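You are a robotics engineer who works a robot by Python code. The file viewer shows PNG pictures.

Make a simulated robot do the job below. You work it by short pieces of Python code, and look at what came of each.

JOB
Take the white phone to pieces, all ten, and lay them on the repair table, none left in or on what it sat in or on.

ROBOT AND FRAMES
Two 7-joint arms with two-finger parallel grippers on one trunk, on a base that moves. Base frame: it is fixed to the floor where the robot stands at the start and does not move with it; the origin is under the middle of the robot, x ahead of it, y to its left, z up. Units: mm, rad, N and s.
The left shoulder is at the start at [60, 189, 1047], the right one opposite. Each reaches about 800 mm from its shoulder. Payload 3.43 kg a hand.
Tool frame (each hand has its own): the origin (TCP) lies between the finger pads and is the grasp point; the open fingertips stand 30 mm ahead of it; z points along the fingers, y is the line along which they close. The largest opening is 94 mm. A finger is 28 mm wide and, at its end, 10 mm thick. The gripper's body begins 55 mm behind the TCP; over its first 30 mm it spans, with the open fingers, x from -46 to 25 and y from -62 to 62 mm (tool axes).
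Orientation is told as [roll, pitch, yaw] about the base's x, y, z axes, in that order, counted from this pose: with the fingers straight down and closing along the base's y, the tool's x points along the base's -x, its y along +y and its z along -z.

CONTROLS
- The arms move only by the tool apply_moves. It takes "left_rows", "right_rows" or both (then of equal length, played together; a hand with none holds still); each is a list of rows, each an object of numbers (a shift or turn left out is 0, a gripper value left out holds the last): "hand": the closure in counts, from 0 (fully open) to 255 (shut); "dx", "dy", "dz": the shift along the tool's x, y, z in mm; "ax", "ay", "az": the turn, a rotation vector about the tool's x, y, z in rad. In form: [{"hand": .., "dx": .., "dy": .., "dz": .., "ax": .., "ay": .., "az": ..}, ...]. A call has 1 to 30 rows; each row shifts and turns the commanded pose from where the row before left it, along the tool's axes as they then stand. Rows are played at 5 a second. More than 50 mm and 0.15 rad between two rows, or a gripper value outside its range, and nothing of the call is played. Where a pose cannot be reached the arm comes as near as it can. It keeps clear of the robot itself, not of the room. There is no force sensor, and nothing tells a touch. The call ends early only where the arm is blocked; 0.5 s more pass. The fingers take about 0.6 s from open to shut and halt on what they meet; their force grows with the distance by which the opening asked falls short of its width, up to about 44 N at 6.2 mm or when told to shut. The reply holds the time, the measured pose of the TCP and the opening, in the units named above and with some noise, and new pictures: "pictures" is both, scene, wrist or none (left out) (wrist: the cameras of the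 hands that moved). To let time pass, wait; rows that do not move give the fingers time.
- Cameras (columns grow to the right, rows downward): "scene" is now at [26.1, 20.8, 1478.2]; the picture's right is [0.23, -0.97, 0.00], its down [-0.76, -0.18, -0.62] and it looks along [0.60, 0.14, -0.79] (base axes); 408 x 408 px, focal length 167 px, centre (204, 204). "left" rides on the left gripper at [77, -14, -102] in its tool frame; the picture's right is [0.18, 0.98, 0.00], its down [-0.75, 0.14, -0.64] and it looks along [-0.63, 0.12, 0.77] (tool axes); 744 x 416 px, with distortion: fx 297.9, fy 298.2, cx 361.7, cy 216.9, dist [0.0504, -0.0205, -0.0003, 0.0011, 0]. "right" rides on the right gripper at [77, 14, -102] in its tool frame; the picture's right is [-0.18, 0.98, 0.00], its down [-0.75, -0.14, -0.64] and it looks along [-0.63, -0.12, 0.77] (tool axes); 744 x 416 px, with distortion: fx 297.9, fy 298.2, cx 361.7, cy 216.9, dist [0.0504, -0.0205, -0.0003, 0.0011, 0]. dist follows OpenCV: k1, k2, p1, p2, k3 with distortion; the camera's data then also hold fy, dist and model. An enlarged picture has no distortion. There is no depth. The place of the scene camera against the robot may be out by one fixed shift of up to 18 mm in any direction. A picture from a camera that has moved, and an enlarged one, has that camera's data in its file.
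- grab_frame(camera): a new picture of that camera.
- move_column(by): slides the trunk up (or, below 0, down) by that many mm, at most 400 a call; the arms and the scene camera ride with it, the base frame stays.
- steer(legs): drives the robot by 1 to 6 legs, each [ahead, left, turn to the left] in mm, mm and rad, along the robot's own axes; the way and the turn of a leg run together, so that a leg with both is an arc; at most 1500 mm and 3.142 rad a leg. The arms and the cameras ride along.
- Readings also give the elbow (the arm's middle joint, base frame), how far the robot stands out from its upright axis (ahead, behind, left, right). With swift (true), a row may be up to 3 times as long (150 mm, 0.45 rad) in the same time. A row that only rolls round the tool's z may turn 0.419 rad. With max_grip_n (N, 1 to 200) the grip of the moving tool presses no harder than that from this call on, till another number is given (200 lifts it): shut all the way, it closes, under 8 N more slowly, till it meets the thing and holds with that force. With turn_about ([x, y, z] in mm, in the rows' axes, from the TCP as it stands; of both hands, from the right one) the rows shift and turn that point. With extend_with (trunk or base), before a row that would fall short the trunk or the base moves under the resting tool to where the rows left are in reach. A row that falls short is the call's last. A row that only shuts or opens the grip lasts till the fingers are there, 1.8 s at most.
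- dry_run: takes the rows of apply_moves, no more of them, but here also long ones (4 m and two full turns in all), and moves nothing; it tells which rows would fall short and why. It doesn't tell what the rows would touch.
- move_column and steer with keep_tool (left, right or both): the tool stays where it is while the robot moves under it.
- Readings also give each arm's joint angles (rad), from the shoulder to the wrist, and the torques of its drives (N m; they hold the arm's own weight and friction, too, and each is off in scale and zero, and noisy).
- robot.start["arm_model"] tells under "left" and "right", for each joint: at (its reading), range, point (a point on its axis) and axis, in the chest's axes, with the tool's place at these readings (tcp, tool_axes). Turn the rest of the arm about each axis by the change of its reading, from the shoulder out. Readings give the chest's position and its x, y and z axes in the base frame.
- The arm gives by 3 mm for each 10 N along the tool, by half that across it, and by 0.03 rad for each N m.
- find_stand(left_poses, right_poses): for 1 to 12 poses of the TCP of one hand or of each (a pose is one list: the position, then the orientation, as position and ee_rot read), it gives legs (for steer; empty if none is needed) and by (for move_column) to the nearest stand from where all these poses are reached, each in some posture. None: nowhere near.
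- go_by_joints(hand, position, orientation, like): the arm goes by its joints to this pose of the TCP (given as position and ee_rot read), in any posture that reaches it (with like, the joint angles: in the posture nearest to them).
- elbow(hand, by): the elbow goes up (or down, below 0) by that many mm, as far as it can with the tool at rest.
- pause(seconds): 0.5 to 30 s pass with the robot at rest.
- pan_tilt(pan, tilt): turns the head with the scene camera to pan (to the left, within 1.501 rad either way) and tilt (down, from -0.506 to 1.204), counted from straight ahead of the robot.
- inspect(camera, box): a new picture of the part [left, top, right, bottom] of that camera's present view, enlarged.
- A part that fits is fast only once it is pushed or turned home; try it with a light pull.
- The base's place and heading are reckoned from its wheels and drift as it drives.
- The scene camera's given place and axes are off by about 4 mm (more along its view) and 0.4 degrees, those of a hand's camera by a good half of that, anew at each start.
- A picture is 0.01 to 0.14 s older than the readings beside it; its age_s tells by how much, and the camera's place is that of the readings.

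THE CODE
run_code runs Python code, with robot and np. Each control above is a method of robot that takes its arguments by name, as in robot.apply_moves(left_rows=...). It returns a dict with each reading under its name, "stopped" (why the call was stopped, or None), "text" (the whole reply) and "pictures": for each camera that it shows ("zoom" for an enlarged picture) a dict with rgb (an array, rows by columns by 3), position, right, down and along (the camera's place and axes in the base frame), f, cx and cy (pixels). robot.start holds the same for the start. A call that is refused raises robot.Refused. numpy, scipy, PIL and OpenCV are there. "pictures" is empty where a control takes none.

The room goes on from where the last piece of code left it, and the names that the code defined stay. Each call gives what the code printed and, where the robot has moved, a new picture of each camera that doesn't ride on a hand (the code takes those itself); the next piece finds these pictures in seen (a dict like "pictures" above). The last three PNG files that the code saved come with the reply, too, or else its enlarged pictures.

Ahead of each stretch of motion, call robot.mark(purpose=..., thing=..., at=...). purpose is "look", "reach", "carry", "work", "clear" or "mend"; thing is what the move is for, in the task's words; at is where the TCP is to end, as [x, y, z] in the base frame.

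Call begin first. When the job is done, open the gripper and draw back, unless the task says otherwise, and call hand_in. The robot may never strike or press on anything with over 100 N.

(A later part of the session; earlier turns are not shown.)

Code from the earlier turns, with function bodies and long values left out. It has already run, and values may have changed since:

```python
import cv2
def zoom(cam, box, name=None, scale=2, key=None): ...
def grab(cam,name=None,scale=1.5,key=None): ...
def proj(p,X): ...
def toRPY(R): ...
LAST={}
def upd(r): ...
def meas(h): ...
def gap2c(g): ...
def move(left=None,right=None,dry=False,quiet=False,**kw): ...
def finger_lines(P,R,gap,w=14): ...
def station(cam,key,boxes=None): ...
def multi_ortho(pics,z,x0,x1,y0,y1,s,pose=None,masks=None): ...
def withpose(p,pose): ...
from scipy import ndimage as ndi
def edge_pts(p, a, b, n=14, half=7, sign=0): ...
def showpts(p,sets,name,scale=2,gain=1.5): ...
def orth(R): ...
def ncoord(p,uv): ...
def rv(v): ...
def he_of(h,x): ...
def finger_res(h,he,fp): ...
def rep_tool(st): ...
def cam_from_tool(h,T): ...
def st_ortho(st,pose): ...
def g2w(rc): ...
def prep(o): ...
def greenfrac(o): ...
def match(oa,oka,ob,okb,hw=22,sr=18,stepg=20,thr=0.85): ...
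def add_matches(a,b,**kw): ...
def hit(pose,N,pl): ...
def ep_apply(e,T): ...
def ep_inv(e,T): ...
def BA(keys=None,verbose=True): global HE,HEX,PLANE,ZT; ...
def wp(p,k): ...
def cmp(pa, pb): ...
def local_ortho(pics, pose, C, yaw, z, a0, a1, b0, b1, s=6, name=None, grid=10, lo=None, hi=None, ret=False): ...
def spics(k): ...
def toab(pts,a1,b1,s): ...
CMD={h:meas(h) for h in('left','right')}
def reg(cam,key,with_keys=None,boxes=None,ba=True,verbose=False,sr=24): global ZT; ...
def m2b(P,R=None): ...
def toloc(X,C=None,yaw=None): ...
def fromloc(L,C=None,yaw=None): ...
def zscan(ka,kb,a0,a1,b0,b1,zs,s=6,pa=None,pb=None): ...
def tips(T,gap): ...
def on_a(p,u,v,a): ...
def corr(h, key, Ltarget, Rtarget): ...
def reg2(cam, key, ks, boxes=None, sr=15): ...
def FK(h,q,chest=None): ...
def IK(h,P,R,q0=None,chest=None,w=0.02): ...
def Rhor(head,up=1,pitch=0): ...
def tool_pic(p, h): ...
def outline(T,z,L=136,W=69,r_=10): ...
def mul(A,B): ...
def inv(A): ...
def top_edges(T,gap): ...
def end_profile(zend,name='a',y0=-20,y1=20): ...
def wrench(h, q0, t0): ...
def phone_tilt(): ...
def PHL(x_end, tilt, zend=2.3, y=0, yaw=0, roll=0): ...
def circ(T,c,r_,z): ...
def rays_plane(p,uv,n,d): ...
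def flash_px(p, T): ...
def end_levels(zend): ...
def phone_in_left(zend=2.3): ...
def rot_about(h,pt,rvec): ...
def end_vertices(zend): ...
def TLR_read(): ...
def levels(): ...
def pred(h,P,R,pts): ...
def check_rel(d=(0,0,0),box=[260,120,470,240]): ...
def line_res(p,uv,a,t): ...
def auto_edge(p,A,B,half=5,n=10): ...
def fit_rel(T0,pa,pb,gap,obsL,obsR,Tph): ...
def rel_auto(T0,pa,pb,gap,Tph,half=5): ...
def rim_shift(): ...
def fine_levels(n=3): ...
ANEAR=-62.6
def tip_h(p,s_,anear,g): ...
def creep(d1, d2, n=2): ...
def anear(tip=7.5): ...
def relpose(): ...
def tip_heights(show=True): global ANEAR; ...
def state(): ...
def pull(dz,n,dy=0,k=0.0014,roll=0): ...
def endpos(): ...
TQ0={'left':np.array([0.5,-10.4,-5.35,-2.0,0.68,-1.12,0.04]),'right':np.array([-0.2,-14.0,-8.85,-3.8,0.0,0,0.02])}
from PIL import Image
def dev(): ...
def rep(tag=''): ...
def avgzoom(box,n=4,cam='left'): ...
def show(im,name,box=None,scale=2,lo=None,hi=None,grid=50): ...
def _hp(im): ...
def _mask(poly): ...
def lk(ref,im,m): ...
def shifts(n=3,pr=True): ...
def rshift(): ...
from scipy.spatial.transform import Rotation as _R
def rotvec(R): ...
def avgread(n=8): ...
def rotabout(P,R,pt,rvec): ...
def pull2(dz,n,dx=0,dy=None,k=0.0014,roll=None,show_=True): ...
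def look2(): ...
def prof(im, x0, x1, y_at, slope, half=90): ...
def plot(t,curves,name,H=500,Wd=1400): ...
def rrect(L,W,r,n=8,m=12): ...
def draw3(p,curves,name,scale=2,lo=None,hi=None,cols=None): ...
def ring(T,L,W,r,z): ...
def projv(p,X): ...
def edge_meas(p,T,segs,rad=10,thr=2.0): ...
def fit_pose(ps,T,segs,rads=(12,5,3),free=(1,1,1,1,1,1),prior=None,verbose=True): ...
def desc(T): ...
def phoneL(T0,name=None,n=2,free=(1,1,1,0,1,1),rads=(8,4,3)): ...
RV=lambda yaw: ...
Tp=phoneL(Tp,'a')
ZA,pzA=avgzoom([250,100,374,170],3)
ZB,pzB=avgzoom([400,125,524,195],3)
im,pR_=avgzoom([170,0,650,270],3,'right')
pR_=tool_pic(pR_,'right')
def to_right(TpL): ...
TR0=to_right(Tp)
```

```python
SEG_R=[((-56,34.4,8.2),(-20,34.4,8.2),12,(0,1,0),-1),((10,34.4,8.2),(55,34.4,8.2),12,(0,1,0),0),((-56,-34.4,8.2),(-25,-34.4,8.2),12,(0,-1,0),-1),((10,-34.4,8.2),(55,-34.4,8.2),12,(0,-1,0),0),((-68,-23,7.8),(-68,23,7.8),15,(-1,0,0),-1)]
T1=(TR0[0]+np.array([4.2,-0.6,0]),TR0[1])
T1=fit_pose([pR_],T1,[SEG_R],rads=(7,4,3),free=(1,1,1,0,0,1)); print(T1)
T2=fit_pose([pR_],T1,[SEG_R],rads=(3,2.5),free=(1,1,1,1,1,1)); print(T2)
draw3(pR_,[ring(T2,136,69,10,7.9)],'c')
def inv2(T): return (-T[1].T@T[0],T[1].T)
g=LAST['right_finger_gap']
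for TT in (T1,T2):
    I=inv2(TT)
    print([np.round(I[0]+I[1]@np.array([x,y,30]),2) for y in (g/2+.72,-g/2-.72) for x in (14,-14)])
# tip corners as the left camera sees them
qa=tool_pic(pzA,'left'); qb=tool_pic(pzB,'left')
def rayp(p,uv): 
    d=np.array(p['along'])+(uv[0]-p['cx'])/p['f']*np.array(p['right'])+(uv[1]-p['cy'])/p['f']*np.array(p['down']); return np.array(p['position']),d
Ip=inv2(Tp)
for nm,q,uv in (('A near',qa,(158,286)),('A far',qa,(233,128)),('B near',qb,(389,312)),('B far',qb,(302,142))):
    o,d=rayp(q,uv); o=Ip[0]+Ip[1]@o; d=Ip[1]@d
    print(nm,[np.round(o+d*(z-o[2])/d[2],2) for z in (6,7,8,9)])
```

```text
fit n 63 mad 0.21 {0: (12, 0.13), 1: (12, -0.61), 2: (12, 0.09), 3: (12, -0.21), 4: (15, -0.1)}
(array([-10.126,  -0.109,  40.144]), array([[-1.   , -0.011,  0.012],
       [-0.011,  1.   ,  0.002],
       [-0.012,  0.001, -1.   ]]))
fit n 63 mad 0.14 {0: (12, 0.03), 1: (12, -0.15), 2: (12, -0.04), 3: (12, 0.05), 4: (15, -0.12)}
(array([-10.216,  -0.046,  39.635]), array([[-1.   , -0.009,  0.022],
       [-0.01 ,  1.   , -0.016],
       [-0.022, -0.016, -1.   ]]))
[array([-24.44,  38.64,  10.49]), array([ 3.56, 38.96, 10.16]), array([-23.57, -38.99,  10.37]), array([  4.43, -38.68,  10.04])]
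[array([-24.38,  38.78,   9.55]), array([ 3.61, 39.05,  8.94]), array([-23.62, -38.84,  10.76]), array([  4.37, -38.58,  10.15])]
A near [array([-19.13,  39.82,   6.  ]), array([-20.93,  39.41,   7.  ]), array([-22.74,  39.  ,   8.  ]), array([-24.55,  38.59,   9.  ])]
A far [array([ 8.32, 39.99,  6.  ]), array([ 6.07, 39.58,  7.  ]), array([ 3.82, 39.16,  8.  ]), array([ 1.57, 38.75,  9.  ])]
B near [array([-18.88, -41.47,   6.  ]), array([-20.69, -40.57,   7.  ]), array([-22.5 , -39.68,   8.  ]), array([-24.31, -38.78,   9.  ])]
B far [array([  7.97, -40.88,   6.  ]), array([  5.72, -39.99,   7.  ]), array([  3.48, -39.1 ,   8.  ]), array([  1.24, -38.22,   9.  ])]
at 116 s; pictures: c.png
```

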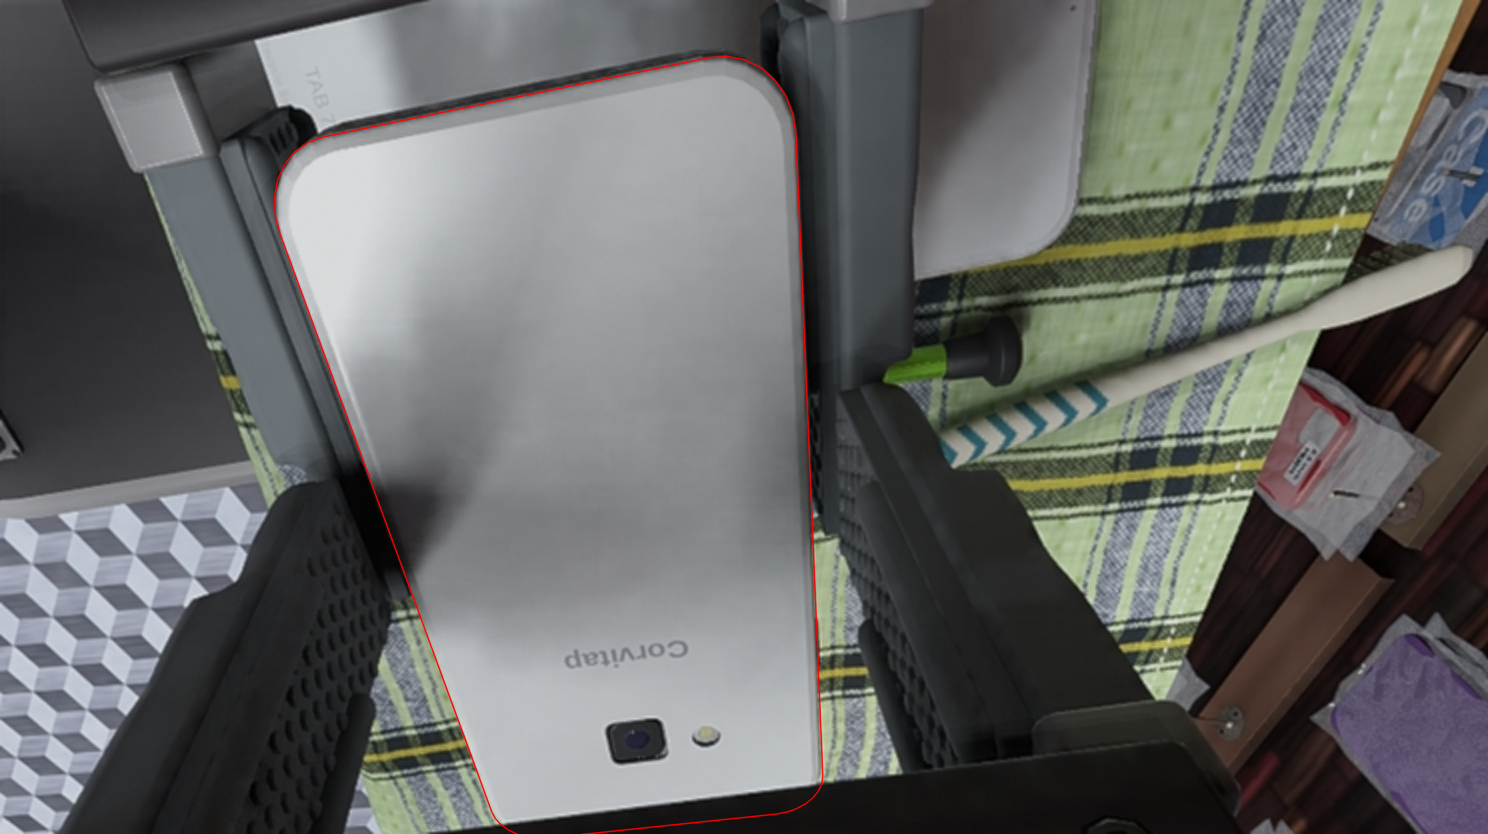

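```python
ER,pER=avgzoom([285,5,409,75],8,'right'); EL,pEL=avgzoom([320,205,444,275],8,'left')
def gam(im): return np.log(im+6)
show(gam(ER),'a'); show(gam(EL),'b')
qR=tool_pic(pER,'right'); qR['rgb']=ER; qL=tool_pic(pEL,'left'); qL['rgb']=EL
def endprof(q,T,b0,b1,sgn=-1,z0=5.6,half=9):
    I=inv2(T); c=I[0]+I[1]@np.array(q['position'])
    v=np.array([sgn*68-c[0],0,z0-c[2]]); v/=np.linalg.norm(v); nrm=np.array([v[2],0,-v[0]])
    if nrm@np.array([sgn,0,-1])<0 and abs(nrm[0])>0.9: nrm=-nrm
    ts=np.arange(-half,half,0.02); bs=np.linspace(b0,b1,150)
    X=np.array([sgn*68,0,z0])+ts[:,None,None]*nrm+bs[None,:,None]*np.array([0,1,0])
    uv=projv(q,X@T[1].T+T[0]); g=gam(q['rgb'].mean(2))
    pr=ndi.map_coordinates(g,[uv[...,1]-.5,uv[...,0]-.5],order=3,mode='nearest')
    return ts,pr,nrm,c
tR,prR,nR,cR=endprof(qR,T2,-18,18,half=5); tL,prL,nL,cL=endprof(qL,Tp,-14,14,half=6)
print(nR,cR,nL,cL)
plot(tR*10,[prR.mean(1)],'c'); a_=np.array(Image.open('c.png')); plot(tL*10,[prL.mean(1)],'c'); Image.fromarray(np.vstack([a_,np.array(Image.open('c.png'))])).save('c.png')
```

```text
[-0.994  0.    -0.112] [-83.478  16.539 142.429] [-0.702  0.    -0.712] [-131.533   14.274   68.192]
at 116 s; pictures: a.png, b.png, c.png
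```

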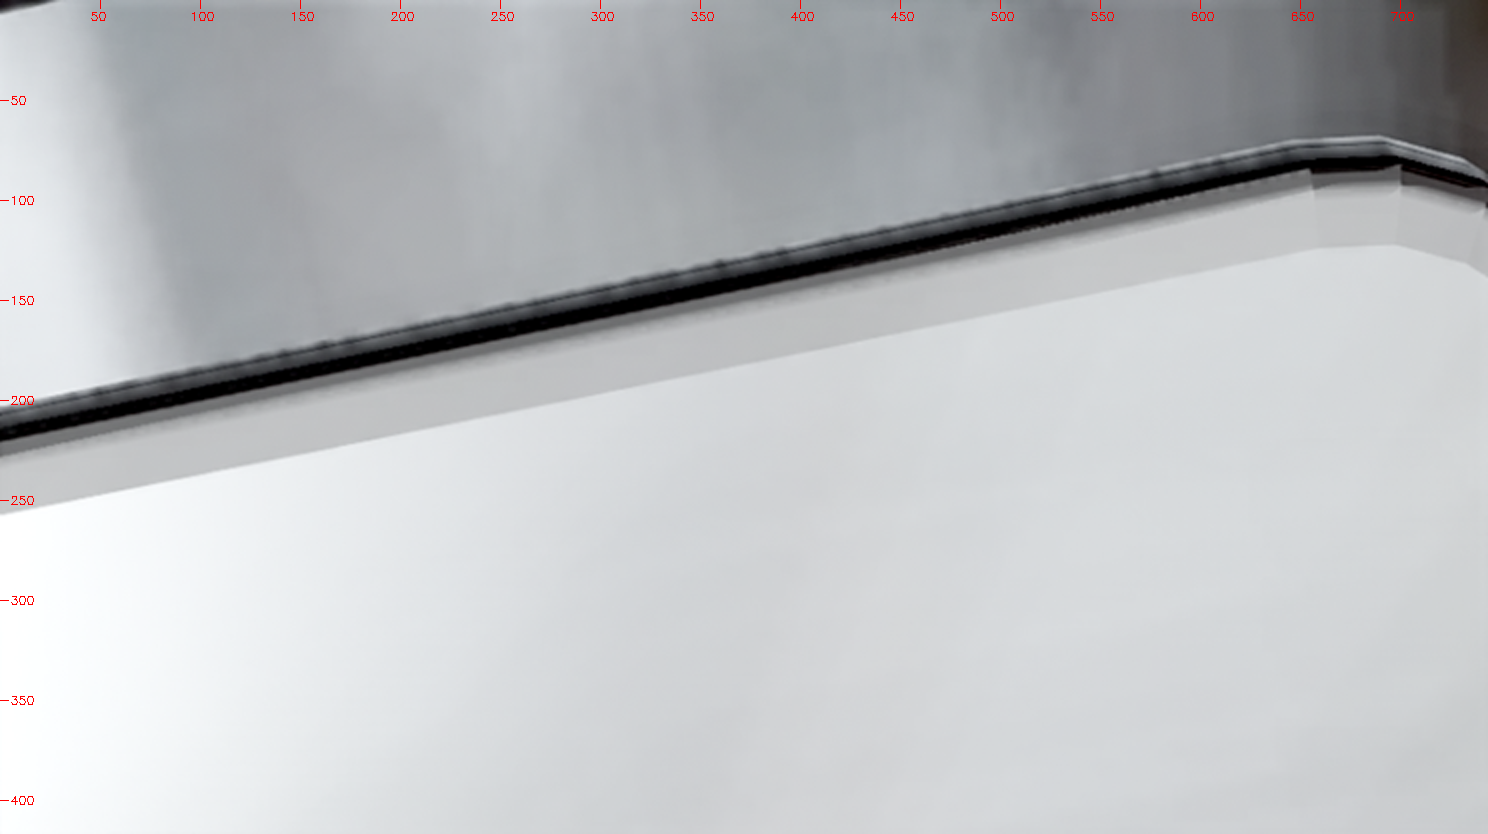

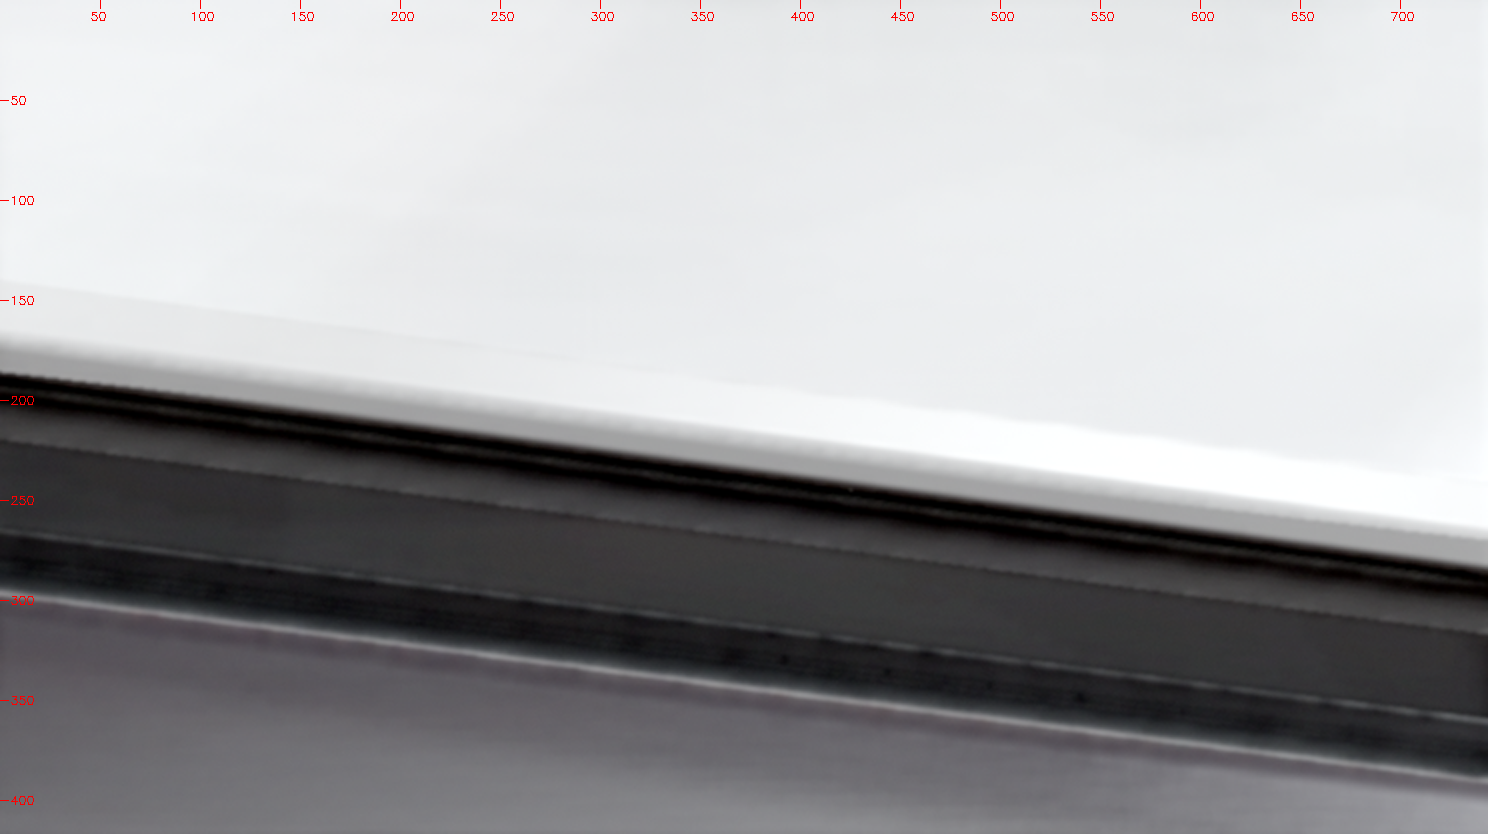

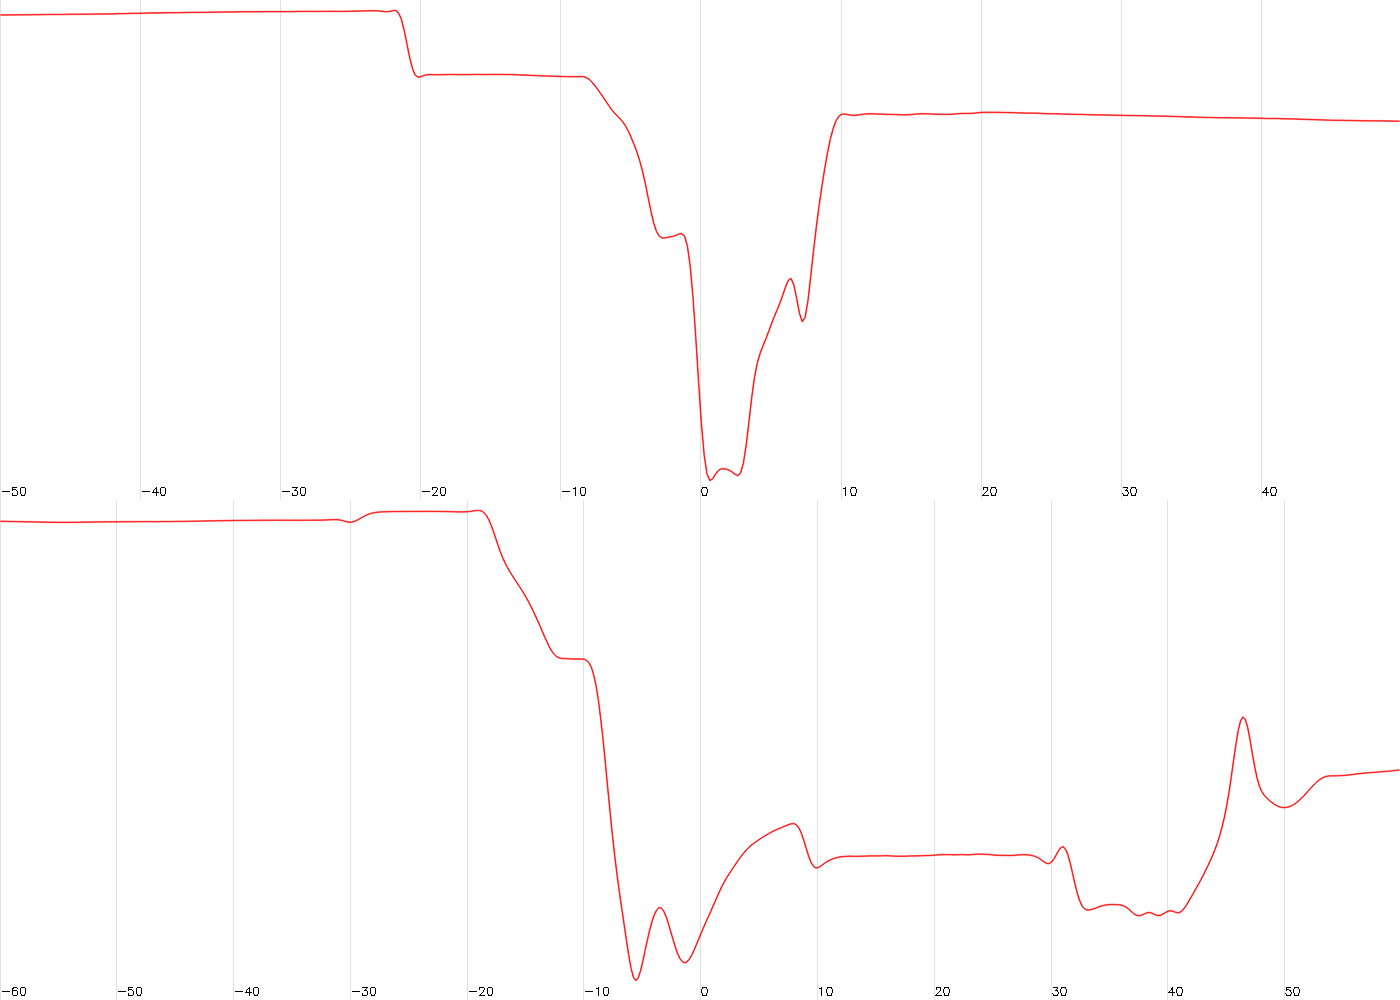

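```python
HW=34.33; HL=67.83; ZR=7.83
SEG_L=[((-56,HW,ZR),(30,HW,ZR),30,(0,1,0),-1),((-56,-HW,ZR),(30,-HW,ZR),30,(0,-1,0),-1),((65.9,-22,8.86),(65.9,22,8.86),15,(1,0,0),0)]
SEG_E=[((-HL,-13,ZR),(-HL,13,ZR),12,(-1,0,0),-1),((-68,-13,5.6),(-68,13,5.6),12,(0,0,-1),-1)]
def logpic(im,p,h):
    q=tool_pic(p,h); q['rgb']=60*np.log(im+6); return q
def phoneL(T0,name=None,n=2,verbose=True):
    im,p=avgzoom([220,70,560,280],n); q=logpic(im,p,'left')
    im2,p2=avgzoom([320,205,444,275],n+2); q2=logpic(im2,p2,'left')
    T=fit_pose([q,q2],T0,[SEG_L,SEG_E],rads=(4,3,2.5),verbose=verbose)
    if verbose: desc(T)
    if name: q['rgb']=im.astype(np.uint8); draw3(q,[ring(T,2*HL,2*HW,10,ZR)],name)
    return T
T0=(Tp[0]+np.array([0.4,0,-1.4]),Tp[1])
Tp=phoneL(T0,'a')
SEG_R=[((-56,HW,ZR),(-28,HW,ZR),12,(0,1,0),-1),((15,HW,ZR),(55,HW,ZR),12,(0,1,0),0),((-56,-HW,ZR),(-30,-HW,ZR),12,(0,-1,0),-1),((15,-HW,ZR),(55,-HW,ZR),12,(0,-1,0),0)]
SEG_RE=[((-HL,-20,ZR),(-HL,20,ZR),15,(-1,0,0),-1)]
def phoneR(T0,n=2,free=(1,1,1,1,1,1),verbose=True):
    im,p=avgzoom([230,0,520,163],n,'right'); q=logpic(im,p,'right')
    im1,p1=avgzoom([270,160,480,278],n,'right'); q1=logpic(im1,p1,'right')
    im2,p2=avgzoom([285,5,409,75],n,'right'); q2=logpic(im2,p2,'right')
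    return fit_pose([q,q1,q2],T0,[SEG_R,SEG_R,SEG_RE],rads=(6,3,2.5),free=free,verbose=verbose)
T3=phoneR((T2[0]+np.array([0,0,-1.0]),T2[1])); print(T3)
I=inv2(T3); print([np.round(I[0]+I[1]@np.array([x,y,30]),2) for y in (g/2+.72,-g/2-.72) for x in (14,-14)])
Ip=inv2(Tp)
for nm,q,uv in (('A near',qa,(158,286)),('A face',qa,(130,282)),('A far',qa,(233,128)),('B near',qb,(389,312)),('B face',qb,(415,315.5)),('B far',qb,(302,142))):
    o,d=rayp(q,uv); o=Ip[0]+Ip[1]@o; d=Ip[1]@d
    print(nm,[np.round(o+d*(z-o[2])/d[2],2) for z in (7,8,9)])
```

```text
fit n 90 mad 0.31 {0: (25, -0.07), 1: (26, -0.01), 2: (15, 0.17), 100: (12, -0.52), 101: (12, 0.59)}
bottom end [  9.84   0.16 -41.85] centre [ 9.96  0.6  26.15] top end [10.08  1.04 94.15] roll -0.0051
fit n 58 mad 0.07 {0: (12, 0.01), 2: (12, -0.0), 101: (10, 0.05), 103: (10, -0.01), 200: (14, 0.0)}
(array([-10.005,   0.01 ,  39.255]), array([[-1.   , -0.013,  0.013],
       [-0.013,  1.   ,  0.005],
       [-0.013,  0.005, -1.   ]]))
[array([-24.37,  38.46,   9.76]), array([ 3.63, 38.81,  9.39]), array([-23.39, -39.17,   9.38]), array([  4.61, -38.82,   9.01])]
A near [array([-20.74,  39.02,   7.  ]), array([-22.53,  38.62,   8.  ]), array([-24.32,  38.22,   9.  ])]
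A face [array([-20.81,  40.84,   7.  ]), array([-22.6 ,  40.41,   8.  ]), array([-24.39,  39.98,   9.  ])]
A far [array([ 5.64, 39.14,  7.  ]), array([ 3.42, 38.73,  8.  ]), array([ 1.2 , 38.33,  9.  ])]
B near [array([-19.75, -40.13,   7.  ]), array([-21.55, -39.23,   8.  ]), array([-23.36, -38.33,   9.  ])]
B face [array([-19.64, -42.15,   7.  ]), array([-21.45, -41.21,   8.  ]), array([-23.26, -40.28,   9.  ])]
B far [array([  6.24, -39.48,   7.  ]), array([  4.  , -38.59,   8.  ]), array([  1.77, -37.7 ,   9.  ])]
at 116 s; pictures: a.png
```

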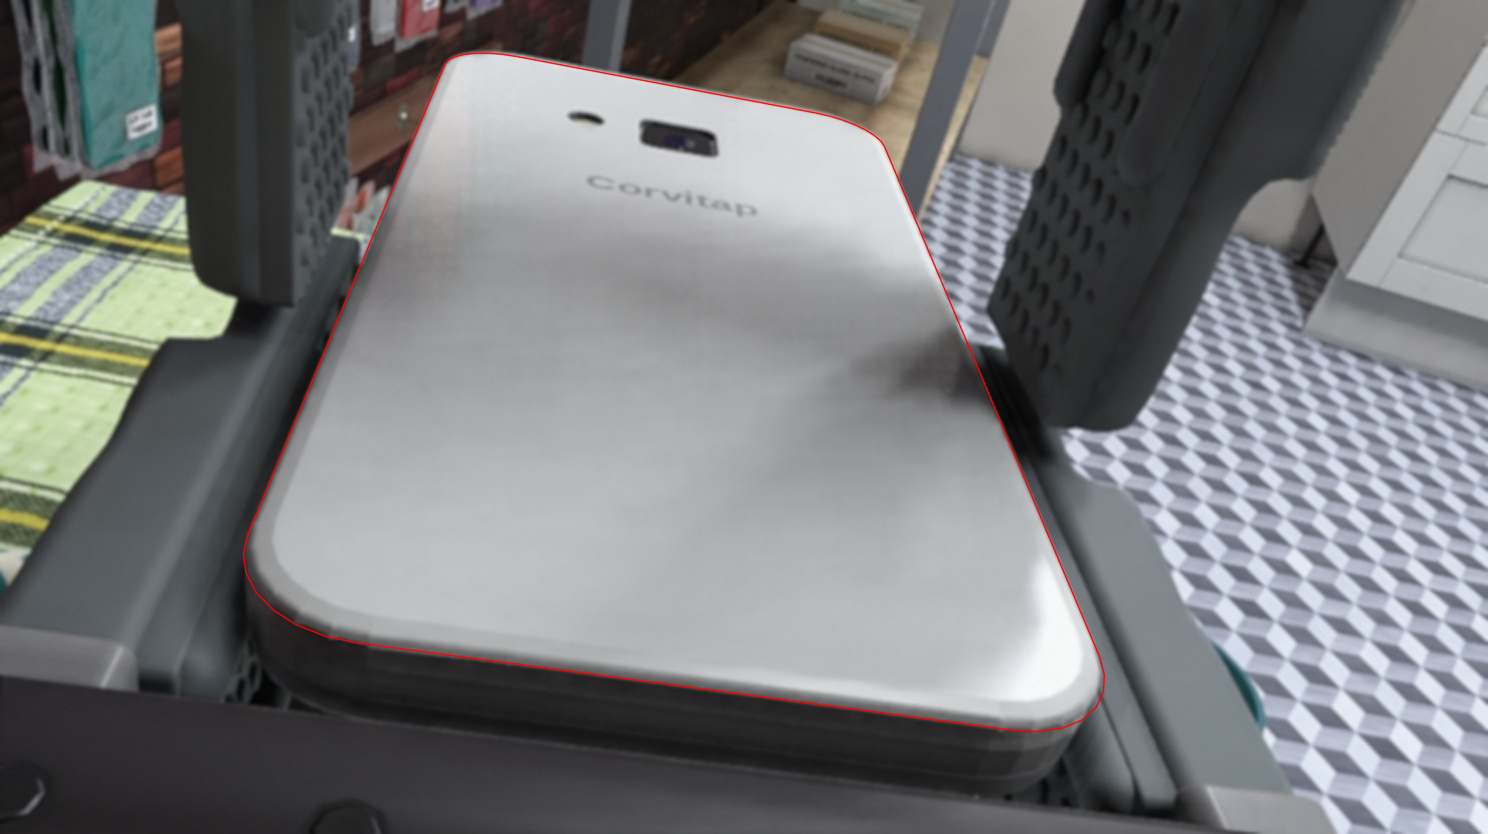

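```python
TRp=T3
def tipsL(name=None,zlo=3.5,zhi=10.5):
    """heights of the near bottom edge of the right pads in the phone's frame (A side, B side)"""
    global TRp
    g=LAST['right_finger_gap']
    im2,p2=avgzoom([285,5,409,75],1,'right'); q2=logpic(im2,p2,'right')
    im,p=avgzoom([230,0,520,163],1,'right'); q=logpic(im,p,'right')
    im1,p1=avgzoom([270,160,480,278],1,'right'); q1=logpic(im1,p1,'right')
    TRp=fit_pose([q,q1,q2],TRp,[SEG_R,SEG_R,SEG_RE],rads=(14,5,2.5),prior=[.02,.02,.02,1,1,.02],verbose=False)
    I=inv2(TRp); out=[]; vis=[]; outR=[]
    for sg,box in ((1,[250,100,374,170]),(-1,[400,125,524,195])):
        cs=[I[0]+I[1]@np.array([x,y,30]) for y in (g/2+.72,-g/2-.72) for x in (14,-14)]
        cs=[c for c in cs if c[1]*sg>0]; c=min(cs,key=lambda c:c[0]); outR+= [c[2],max(cs,key=lambda c:c[0])[2]]
        im,p=avgzoom(box,1); q=logpic(im,p,'left')
        zs=np.arange(zhi,zlo,-0.02); bs=c[1]+sg*np.linspace(0.9,2.6,16)
        X=np.stack(np.broadcast_arrays(c[0],bs[None,:],zs[:,None]),-1)
        uv=projv(q,X@Tp[1].T+Tp[0]); pr=ndi.map_coordinates(q['rgb'].mean(2),[uv[...,1]-.5,uv[...,0]-.5],order=1,mode='nearest').mean(1)
        d=np.abs(np.gradient(ndi.gaussian_filter1d(pr,5)))*np.exp(-0.5*((zs-(c[2]-0.55))/0.9)**2); i=np.argmax(d); out.append(zs[i])
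        o=np.clip((im-10)*2.2,0,255).astype(np.uint8).copy(); cv2.polylines(o,[(uv[i]*16).astype(np.int32)],False,(255,0,0),1,cv2.LINE_AA,4); vis.append(o)
    if name: Image.fromarray(np.hstack(vis)).save(name+'.png')
    return np.round(out,2),np.round(outR,2)
print(tipsL())
robot.mark(purpose='work',thing='back cover of the white phone',at=[679,199,861])
Pr,Rr=rotabout(*CMD['right'],CMD['right'][0]+np.array([0,0,-30]),[-0.017,0.003,-0.01])
move(right=[dict(p=Pr+np.array([0,0,-3.2]),R=Rr,n=2,gap=72.5)],quiet=True)
TRp=(TRp[0]+np.array([0,0,-3.2]),TRp[1]); TRp=phoneR(TRp,1); print(TRp)
print(tipsL('a'),LAST['right_finger_gap'])
```

```text
(array([9.24, 8.84]), array([10.26,  9.9 ,  9.14,  8.78]))
fit n 45 mad 0.15 {0: (12, -0.05), 2: (12, -0.03), 101: (6, -0.14), 103: (12, 0.06), 200: (3, 0.34)}
(array([-8.706,  0.499, 32.09 ]), array([[-1.   , -0.004, -0.003],
       [-0.004,  0.987, -0.158],
       [ 0.003, -0.158, -0.987]]))
(array([5.2 , 5.34]), array([6.46, 6.56, 5.8 , 5.9 ])) 72.8
at 117 s; pictures: scene, a.png
```

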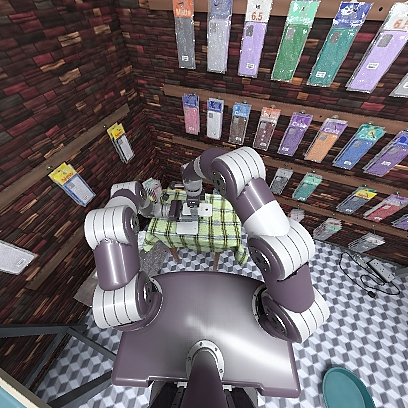

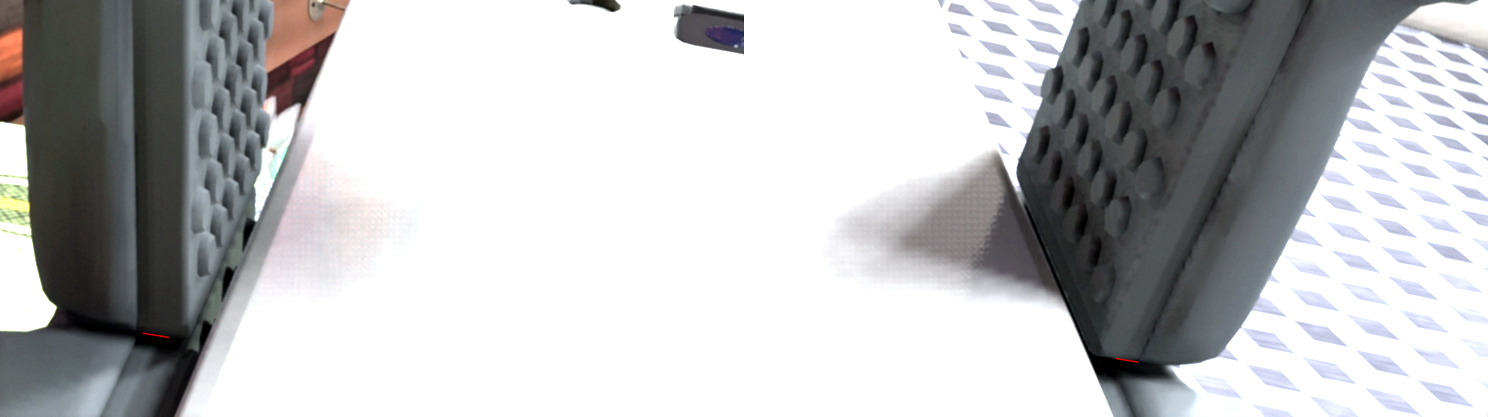

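```python
import types
_fp=fit_pose
def fitR(T0,rads=(14,5,2.5)):
    im2,p2=avgzoom([285,5,409,75],1,'right'); q2=logpic(im2,p2,'right')
    im,p=avgzoom([230,0,520,163],1,'right'); q=logpic(im,p,'right')
    im1,p1=avgzoom([270,160,480,278],1,'right'); q1=logpic(im1,p1,'right')
    T=fit_pose([q],T0,[SEG_R+SEG_RE],rads=(8,4),free=(1,1,1,0,0,1),verbose=False)
    return fit_pose([q,q1,q2],T,[SEG_R,SEG_R,SEG_RE],rads=(4,2.5),free=(1,1,1,0,0,1),verbose=False)
TRp=(np.array([-10.0,0,36.0]),np.array([[-1,0,0],[0,1,0],[0,0,-1.]]))
def tipsL(name=None,zlo=3.0,zhi=11):
    global TRp
    g=LAST['right_finger_gap']; TRp=fitR(TRp)
    I=inv2(TRp); out=[]; vis=[]
    for sg,box in ((1,[250,100,374,170]),(-1,[400,125,524,195])):
        cs=[I[0]+I[1]@np.array([x,y,30]) for y in (g/2+.72,-g/2-.72) for x in (14,-14)]
        cs=[c for c in cs if c[1]*sg>0]; c=min(cs,key=lambda c:c[0])
        im,p=avgzoom(box,1); q=logpic(im,p,'left')
        zs=np.arange(zhi,zlo,-0.02); bs=c[1]+sg*np.linspace(0.9,2.6,16)
        X=np.stack(np.broadcast_arrays(c[0],bs[None,:],zs[:,None]),-1)
        uv=projv(q,X@Tp[1].T+Tp[0]); pr=ndi.map_coordinates(q['rgb'].mean(2),[uv[...,1]-.5,uv[...,0]-.5],order=1,mode='nearest').mean(1)
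        d=np.abs(np.gradient(ndi.gaussian_filter1d(pr,5)))*np.exp(-0.5*((zs-(c[2]-0.7))/0.9)**2); i=np.argmax(d); out.append(zs[i])
        o=np.clip((im-5)*2.6,0,255).astype(np.uint8).copy(); cv2.polylines(o,[(uv[i]*16).astype(np.int32)],False,(255,0,0),1,cv2.LINE_AA,4); vis.append(o)
    if name: Image.fromarray(np.hstack(vis)).save(name+'.png')
    return np.round(out,2),round(float(c[2]),2),round(float(c[0]),2)
print(tipsL(),TRp[0])
move(right=[dict(d=[0,0,0],n=1,gap=0)],quiet=True,max_grip_n=2.5)
print(tipsL('a'),LAST['right_finger_gap'],TRp[0]); rep()
```

```text
(array([5.18, 5.36]), 6.03, -23.74) [-9.862  0.278 36.027]
(array([5.3 , 5.46]), 6.06, -23.78) 68.8 [-9.812 -0.055 36.059]
 devL [ 0.3  -0.81 -1.04] devR [ 1.21 -0.51  0.4 ] 
   FL [ 1.25 -0.26  0.34  0.09  0.02  0.1 ] FR [-0.74 -0.11  0.81 -0.16  0.07 -0.02]
at 118 s; pictures: scene, a.png
```

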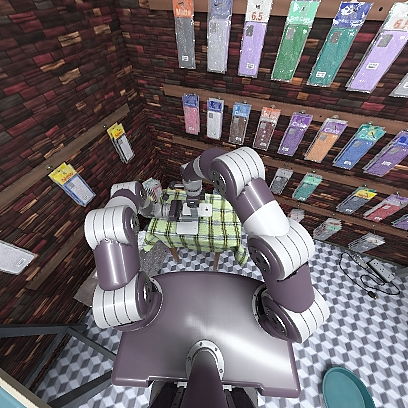

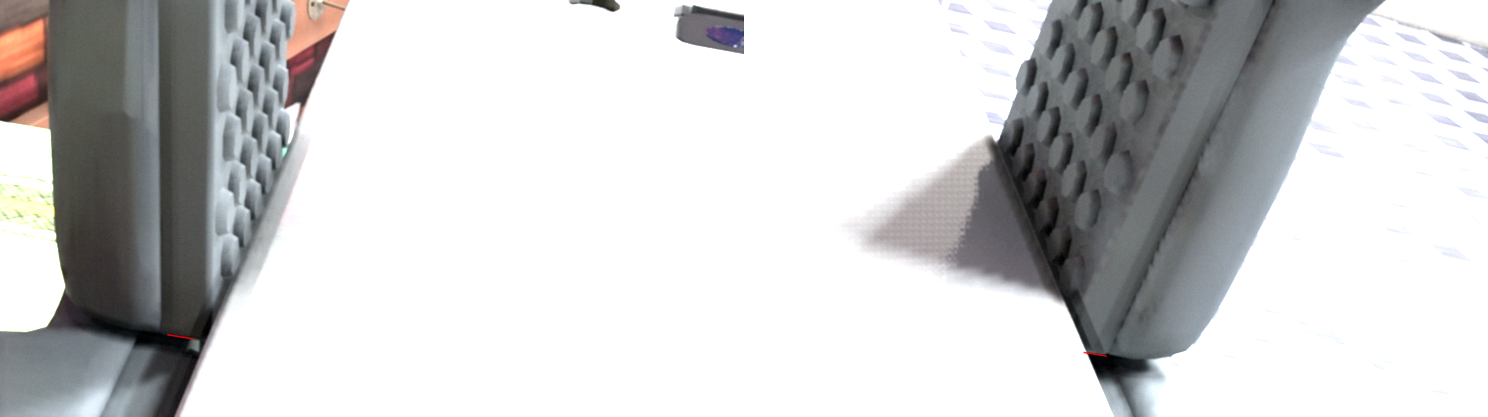

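```python
LOG=[]
for i in range(10):
    move(right=[dict(d=[0,0,0.6 if i<2 else 0.45],n=1)],quiet=True)
    g=LAST['right_finger_gap']
    if g<60: print('over',g); break
    t=tipsL('a'); wl=wrench('left',None,TQ0['left']); wr=wrench('right',None,TQ0['right'])
    LOG.append((CMD['right'][0][2],t,g)); print(round(CMD['right'][0][2],2),t,'gap',g,'Fz',round((wr[2]-wl[2])/2,1))
    if t[1]-0.7>7.15 or g<68.35: break
```

```text
861.9 (array([5.28, 5.46]), 6.06, -23.78) gap 68.8 Fz 0.8
862.5 (array([5.3, 5.5]), 6.09, -23.76) gap 69.0 Fz 1.4
862.95 (array([5.3, 5.5]), 6.1, -23.76) gap 69.0 Fz 2.6
863.4 (array([5.32, 5.5 ]), 6.11, -23.75) gap 68.8 Fz 2.8
863.85 (array([5.38, 5.74]), 6.3, -23.7) gap 68.8 Fz 4.3
864.3 (array([5.4 , 5.74]), 6.34, -23.69) gap 68.8 Fz 4.0
864.75 (array([5.6 , 5.88]), 6.5, -23.65) gap 68.8 Fz 4.8
865.2 (array([5.68, 6.02]), 6.65, -23.64) gap 68.8 Fz 5.3
865.65 (array([5.84, 6.16]), 6.83, -23.64) gap 68.8 Fz 5.1
866.1 (array([5.94, 6.28]), 6.98, -23.63) gap 68.9 Fz 5.5
at 122 s; pictures: scene, a.png
```

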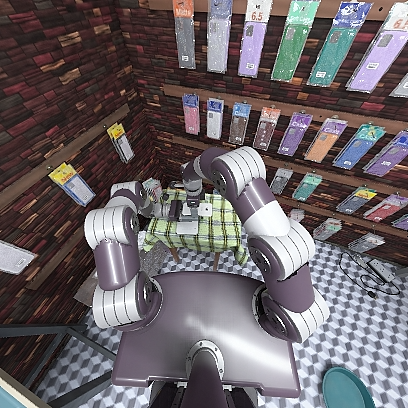

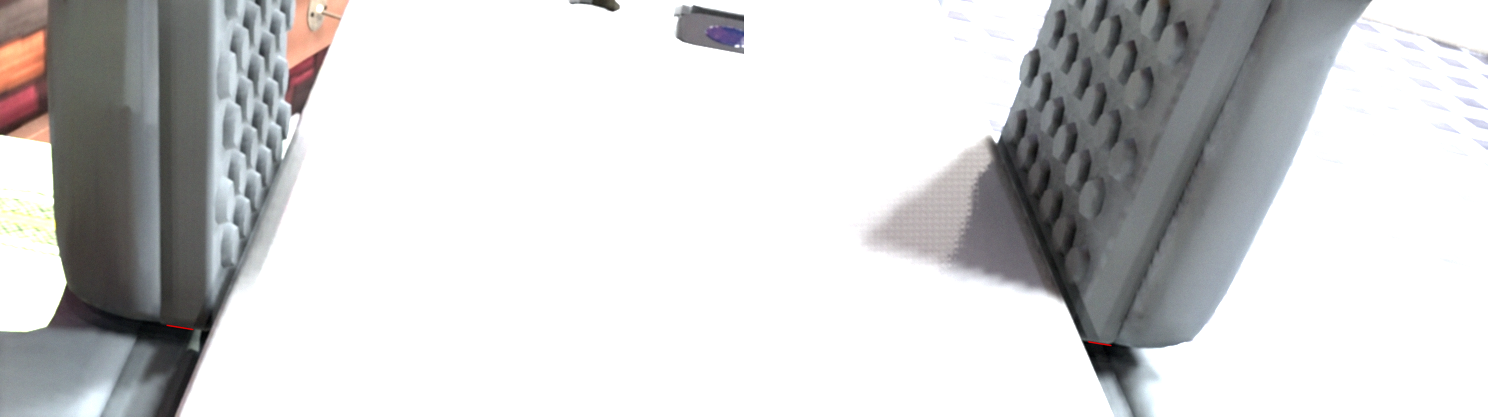

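```python
for i in range(8):
    move(right=[dict(d=[0,0,0.45],n=1)],quiet=True)
    g=LAST['right_finger_gap']
    if g<60: print('over',g); break
    t=tipsL('a'); wl=wrench('left',None,TQ0['left']); wr=wrench('right',None,TQ0['right'])
    LOG.append((CMD['right'][0][2],t,g)); print(round(CMD['right'][0][2],2),t,'gap',g,'Fz',round((wr[2]-wl[2])/2,1))
    if t[1]-0.85>7.0 or g<68.4: break
```

```text
866.55 (array([6.22, 6.54]), 7.22, -23.63) gap 68.8 Fz 5.7
867.0 (array([6.32, 6.7 ]), 7.36, -23.64) gap 68.8 Fz 5.7
867.45 (array([5.94, 6.44]), 6.76, -22.58) gap 67.6 Fz 1.0
at 124 s; pictures: scene, a.png
```

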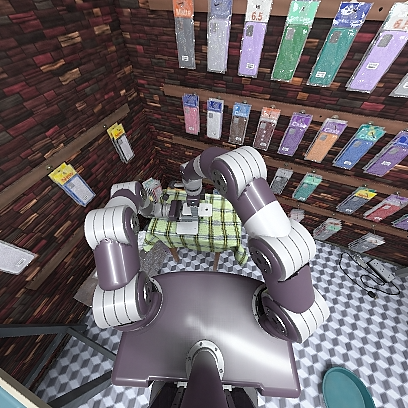

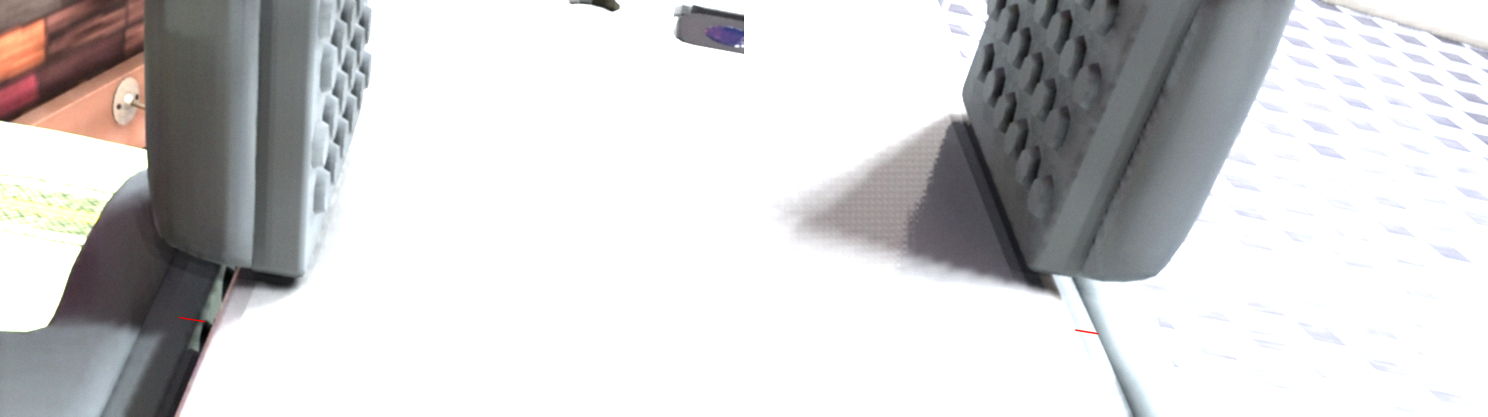

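```python
FULL={h:tool_pic(grab(h),h) for h in ('left','right')}
def boxat(h,X,w=124):
    uv=np.array([proj(FULL[h],x) for x in np.atleast_2d(X)])[:,:2]; c=(uv.min(0)+uv.max(0))/2
    w=max(w,(uv[:,0].max()-uv[:,0].min())*1.15,(uv[:,1].max()-uv[:,1].min())*1.15*744/417); hh=w*417/744
    x0=np.clip(c[0]-w/2,0,744-w); y0=np.clip(c[1]-hh/2,0,416-hh)
    return [int(x0),int(y0),int(x0+w),int(y0+hh)]
def app(T,X): return np.asarray(X,float)@T[1].T+T[0]
def fitR(T0,end=-1,rads=(10,4)):
    I=inv2(T0); aT=I[0][0]
    a0,a1=(aT+22,55) if end<0 else (-55,aT-22)
    segs=[((a0,HW,ZR),(a1,HW,ZR),14,(0,1,0),0),((a0,-HW,ZR),(a1,-HW,ZR),14,(0,-1,0),0)]
    if abs(end*57-aT)>22:
        segs+=[((end*57,s*HW,ZR),(aT+end*17,s*HW,ZR),8,(0,s,0),-1) for s in (1,-1)]
    se=[((end*HL,-22,ZR),(end*HL,22,ZR),15,(end,0,0),-1)]
    b1=boxat('right',app(T0,[[end*68,36,8],[end*68,-36,8],[aT-end*55,36,8],[aT-end*55,-36,8]]))
    b2=boxat('right',app(T0,[[end*68,22,8],[end*68,-22,8]]))
    im,p=avgzoom(b1,1,'right'); q=logpic(im,p,'right'); im2,p2=avgzoom(b2,1,'right'); q2=logpic(im2,p2,'right')
    T=fit_pose([q],T0,[segs+se],rads=rads,free=(1,1,1,0,0,1),verbose=False)
    T=fit_pose([q,q2],T,[segs,se],rads=(4,2.5),free=(1,1,1,0,0,1),verbose=False)
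    q['rgb']=im.astype(np.uint8); fitR.q=q
    return T
def tipsL(name=None,end=-1,zlo=3.0,zhi=12,hint=None):
    global TRp
    g=LAST['right_finger_gap']; TRp=fitR(TRp,end)
    I=inv2(TRp); out=[]; vis=[]; cam=app(inv2(Tp),FULL['left']['position'])
    for sg in (1,-1):
        cs=[I[0]+I[1]@np.array([x,y,30]) for y in (g/2+.72,-g/2-.72) for x in (14,-14)]
        cs=[c for c in cs if c[1]*sg>0]; c=min(cs,key=lambda c:abs(c[0]-cam[0]))
        im,p=avgzoom(boxat('left',app(Tp,c+np.array([0,0,3]))),1); q=logpic(im,p,'left')
        zs=np.arange(zhi,zlo,-0.02); bs=c[1]+sg*np.linspace(1.4,2.8,12)
        X=np.stack(np.broadcast_arrays(c[0],bs[None,:],zs[:,None]),-1)
        uv=projv(q,app(Tp,X)); pr=ndi.map_coordinates(q['rgb'].mean(2),[uv[...,1]-.5,uv[...,0]-.5],order=1,mode='nearest').mean(1)
        d=np.abs(np.gradient(ndi.gaussian_filter1d(pr,5)))*np.exp(-0.5*((zs-(c[2]-0.75 if hint is None else hint))/1.0)**2); i=np.argmax(d); out.append(zs[i])
        o=np.clip((im-5)*2.6,0,255).astype(np.uint8).copy(); cv2.polylines(o,[(uv[i]*16).astype(np.int32)],False,(255,0,0),1,cv2.LINE_AA,4); vis.append(o)
    if name: Image.fromarray(np.hstack(vis)).save(name+'.png')
    return np.round(out,2),round(float(c[2]),2),round(float(I[0][0]),2)
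Pr,Rr=rotabout(*CMD['right'],CMD['right'][0]+np.array([0,0,-30]),[0,-0.003,0])
plan=[dict(d=[0,0,2],n=1,gap=73),dict(p=[Pr[0]+0.6,225,869],R=Rr,n=2),dict(p=[Pr[0]+0.6,226,862.2],n=2)]
move(right=plan,dry=True)
zoom('scene',[140,150,240,250],'c',scale=2);
```

```text
Traceback (most recent call last):
  File "code117", line 39, in <module>
    move(right=plan,dry=True)
    ~~~~^^^^^^^^^^^^^^^^^^^^^
  File "code13", line 49, in move
    if w: pl[h]=plan(h,w)
                ~~~~^^^^^
TypeError: 'list' object is not callable
at 126 s; pictures: none, as the robot has not moved
```

```python
def _mkposes(h,w):
    P,R=CMD[h]; out=[]
    for s in w:
        P1=np.array(s['p'],float) if 'p' in s else P+np.array(s.get('d',[0,0,0]),float)
        R1=np.array(s.get('R',R)); v=rotvec(R1@R.T)
        n=int(max(s.get('n',1),np.ceil(np.linalg.norm(P1-P)/s.get('step',35)-1e-6),np.ceil(np.linalg.norm(v)/s.get('astep',0.14)-1e-6)))
        for i in range(1,n+1):
            out.append((P+(P1-P)*i/n,_R.from_rotvec(v*i/n).as_matrix()@R,s.get('gap') if i==1 else None))
        P,R=P1,R1
    return out
def _mkrows(h,poses):
    P,R=CMD[h]; rows=[]
    for P1,R1,g in poses:
        d=R.T@(P1-P); a=rotvec(R.T@R1); d[np.abs(d)<1e-6]=0; a[np.abs(a)<1e-8]=0
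        row=dict(dx=float(d[0]),dy=float(d[1]),dz=float(d[2]),ax=float(a[0]),ay=float(a[1]),az=float(a[2]))
        if g is not None: row['hand']=float(np.clip(round(255*(1-g/94.0)),0,255))
        rows.append(row); P,R=P1,R1
    return rows
def move(left=None,right=None,dry=False,quiet=True,**kw):
    pl={h:_mkposes(h,w) for h,w in (('left',left),('right',right)) if w}
    n=max(len(v) for v in pl.values())
    for h,v in pl.items():
        while len(v)<n: v.append((v[-1][0],v[-1][1],None))
    args={h+'_rows':_mkrows(h,v) for h,v in pl.items()}
    if dry:
        r=robot.dry_run(**{k:v[:30] for k,v in args.items()}); print(r['text'][:900]); return r
    for i in range(0,n,30):
        r=robot.apply_moves(**{k:v[i:i+30] for k,v in args.items()},**kw); upd(r)
        short=[k for k in r if 'out of reach' in k and r[k]]
        if r['stopped'] or short:
            print('STOPPED',r['stopped'],short,r['text'][:400])
            for h in pl: CMD[h]=meas(h)
            return r
        for h,v in pl.items(): CMD[h]=v[min(i+29,n-1)][:2]
    if not quiet: print(dev(),LAST['left_finger_gap'],LAST['right_finger_gap'])
    return r
del plan
print(gap2c(73),round(255*(1-73/94)))
Pr,Rr=rotabout(*CMD['right'],CMD['right'][0]+np.array([0,0,-30]),[0,-0.003,0])
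w_=[dict(d=[0,0,2],n=1,gap=73),dict(p=[Pr[0]+0.6,225,869],R=Rr,n=2),dict(p=[Pr[0]+0.6,226,862.2],n=2)]
move(right=w_,dry=True); print(CMD['right'][0])
zoom('scene',[140,150,240,250],'c',scale=2);
```

```text
56.96808510638299 57
every row is in reach
[679.093 199.51  867.446]
at 127 s; pictures: scene, c.png
```

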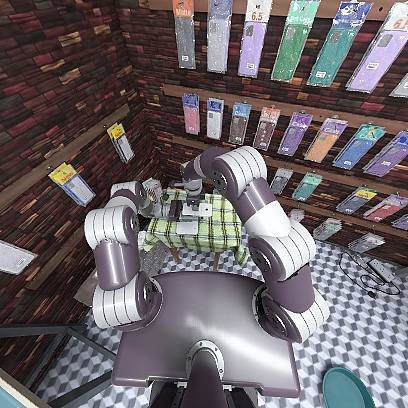

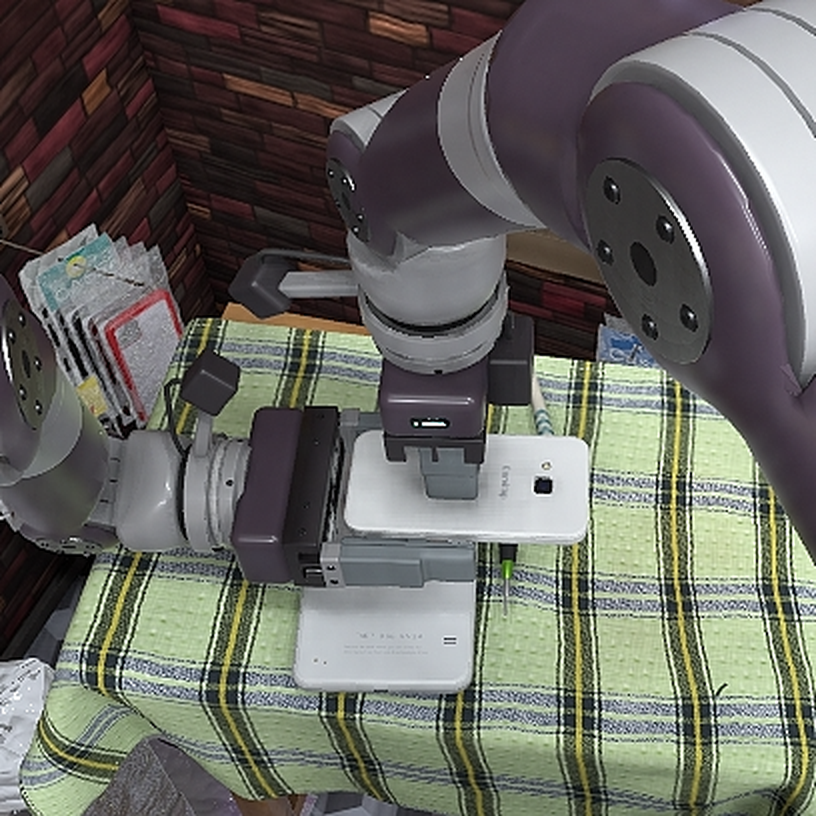

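```python
robot.mark(purpose='reach',thing='back cover of the white phone',at=[679.7,226,862])
move(right=[dict(p=[Pr[0]+0.6,226,869],R=Rr,n=4,gap=73)],max_grip_n=200); print(LAST['right_finger_gap'])
assert LAST['right_finger_gap']>72
move(right=[dict(p=[Pr[0]+0.6,226,862.1],n=2)])
TRp=(np.array([-36.5,0,36.6]),np.array([[-1,0,0],[0,1,0],[0,0,-1.]]))
print(tipsL('a'),TRp[0],LAST['right_finger_gap']); draw3(fitR.q,[ring(TRp,2*HL,2*HW,10,ZR)],'b'); rep()
```

```text
73.1
(array([6.28, 6.56]), 7.06, -36.06) [-36.06    0.214  37.058] 73.1
 devL [-0.5  -0.61 -3.64] devR [ 0.3 -0.2  1.2] 
   FL [ 0.99  0.58 -0.76 -0.13 -0.01 -0.19] FR [-1.16 -1.16  2.08  0.25 -0.32  0.  ]
at 129 s; pictures: scene, a.png, b.png
```

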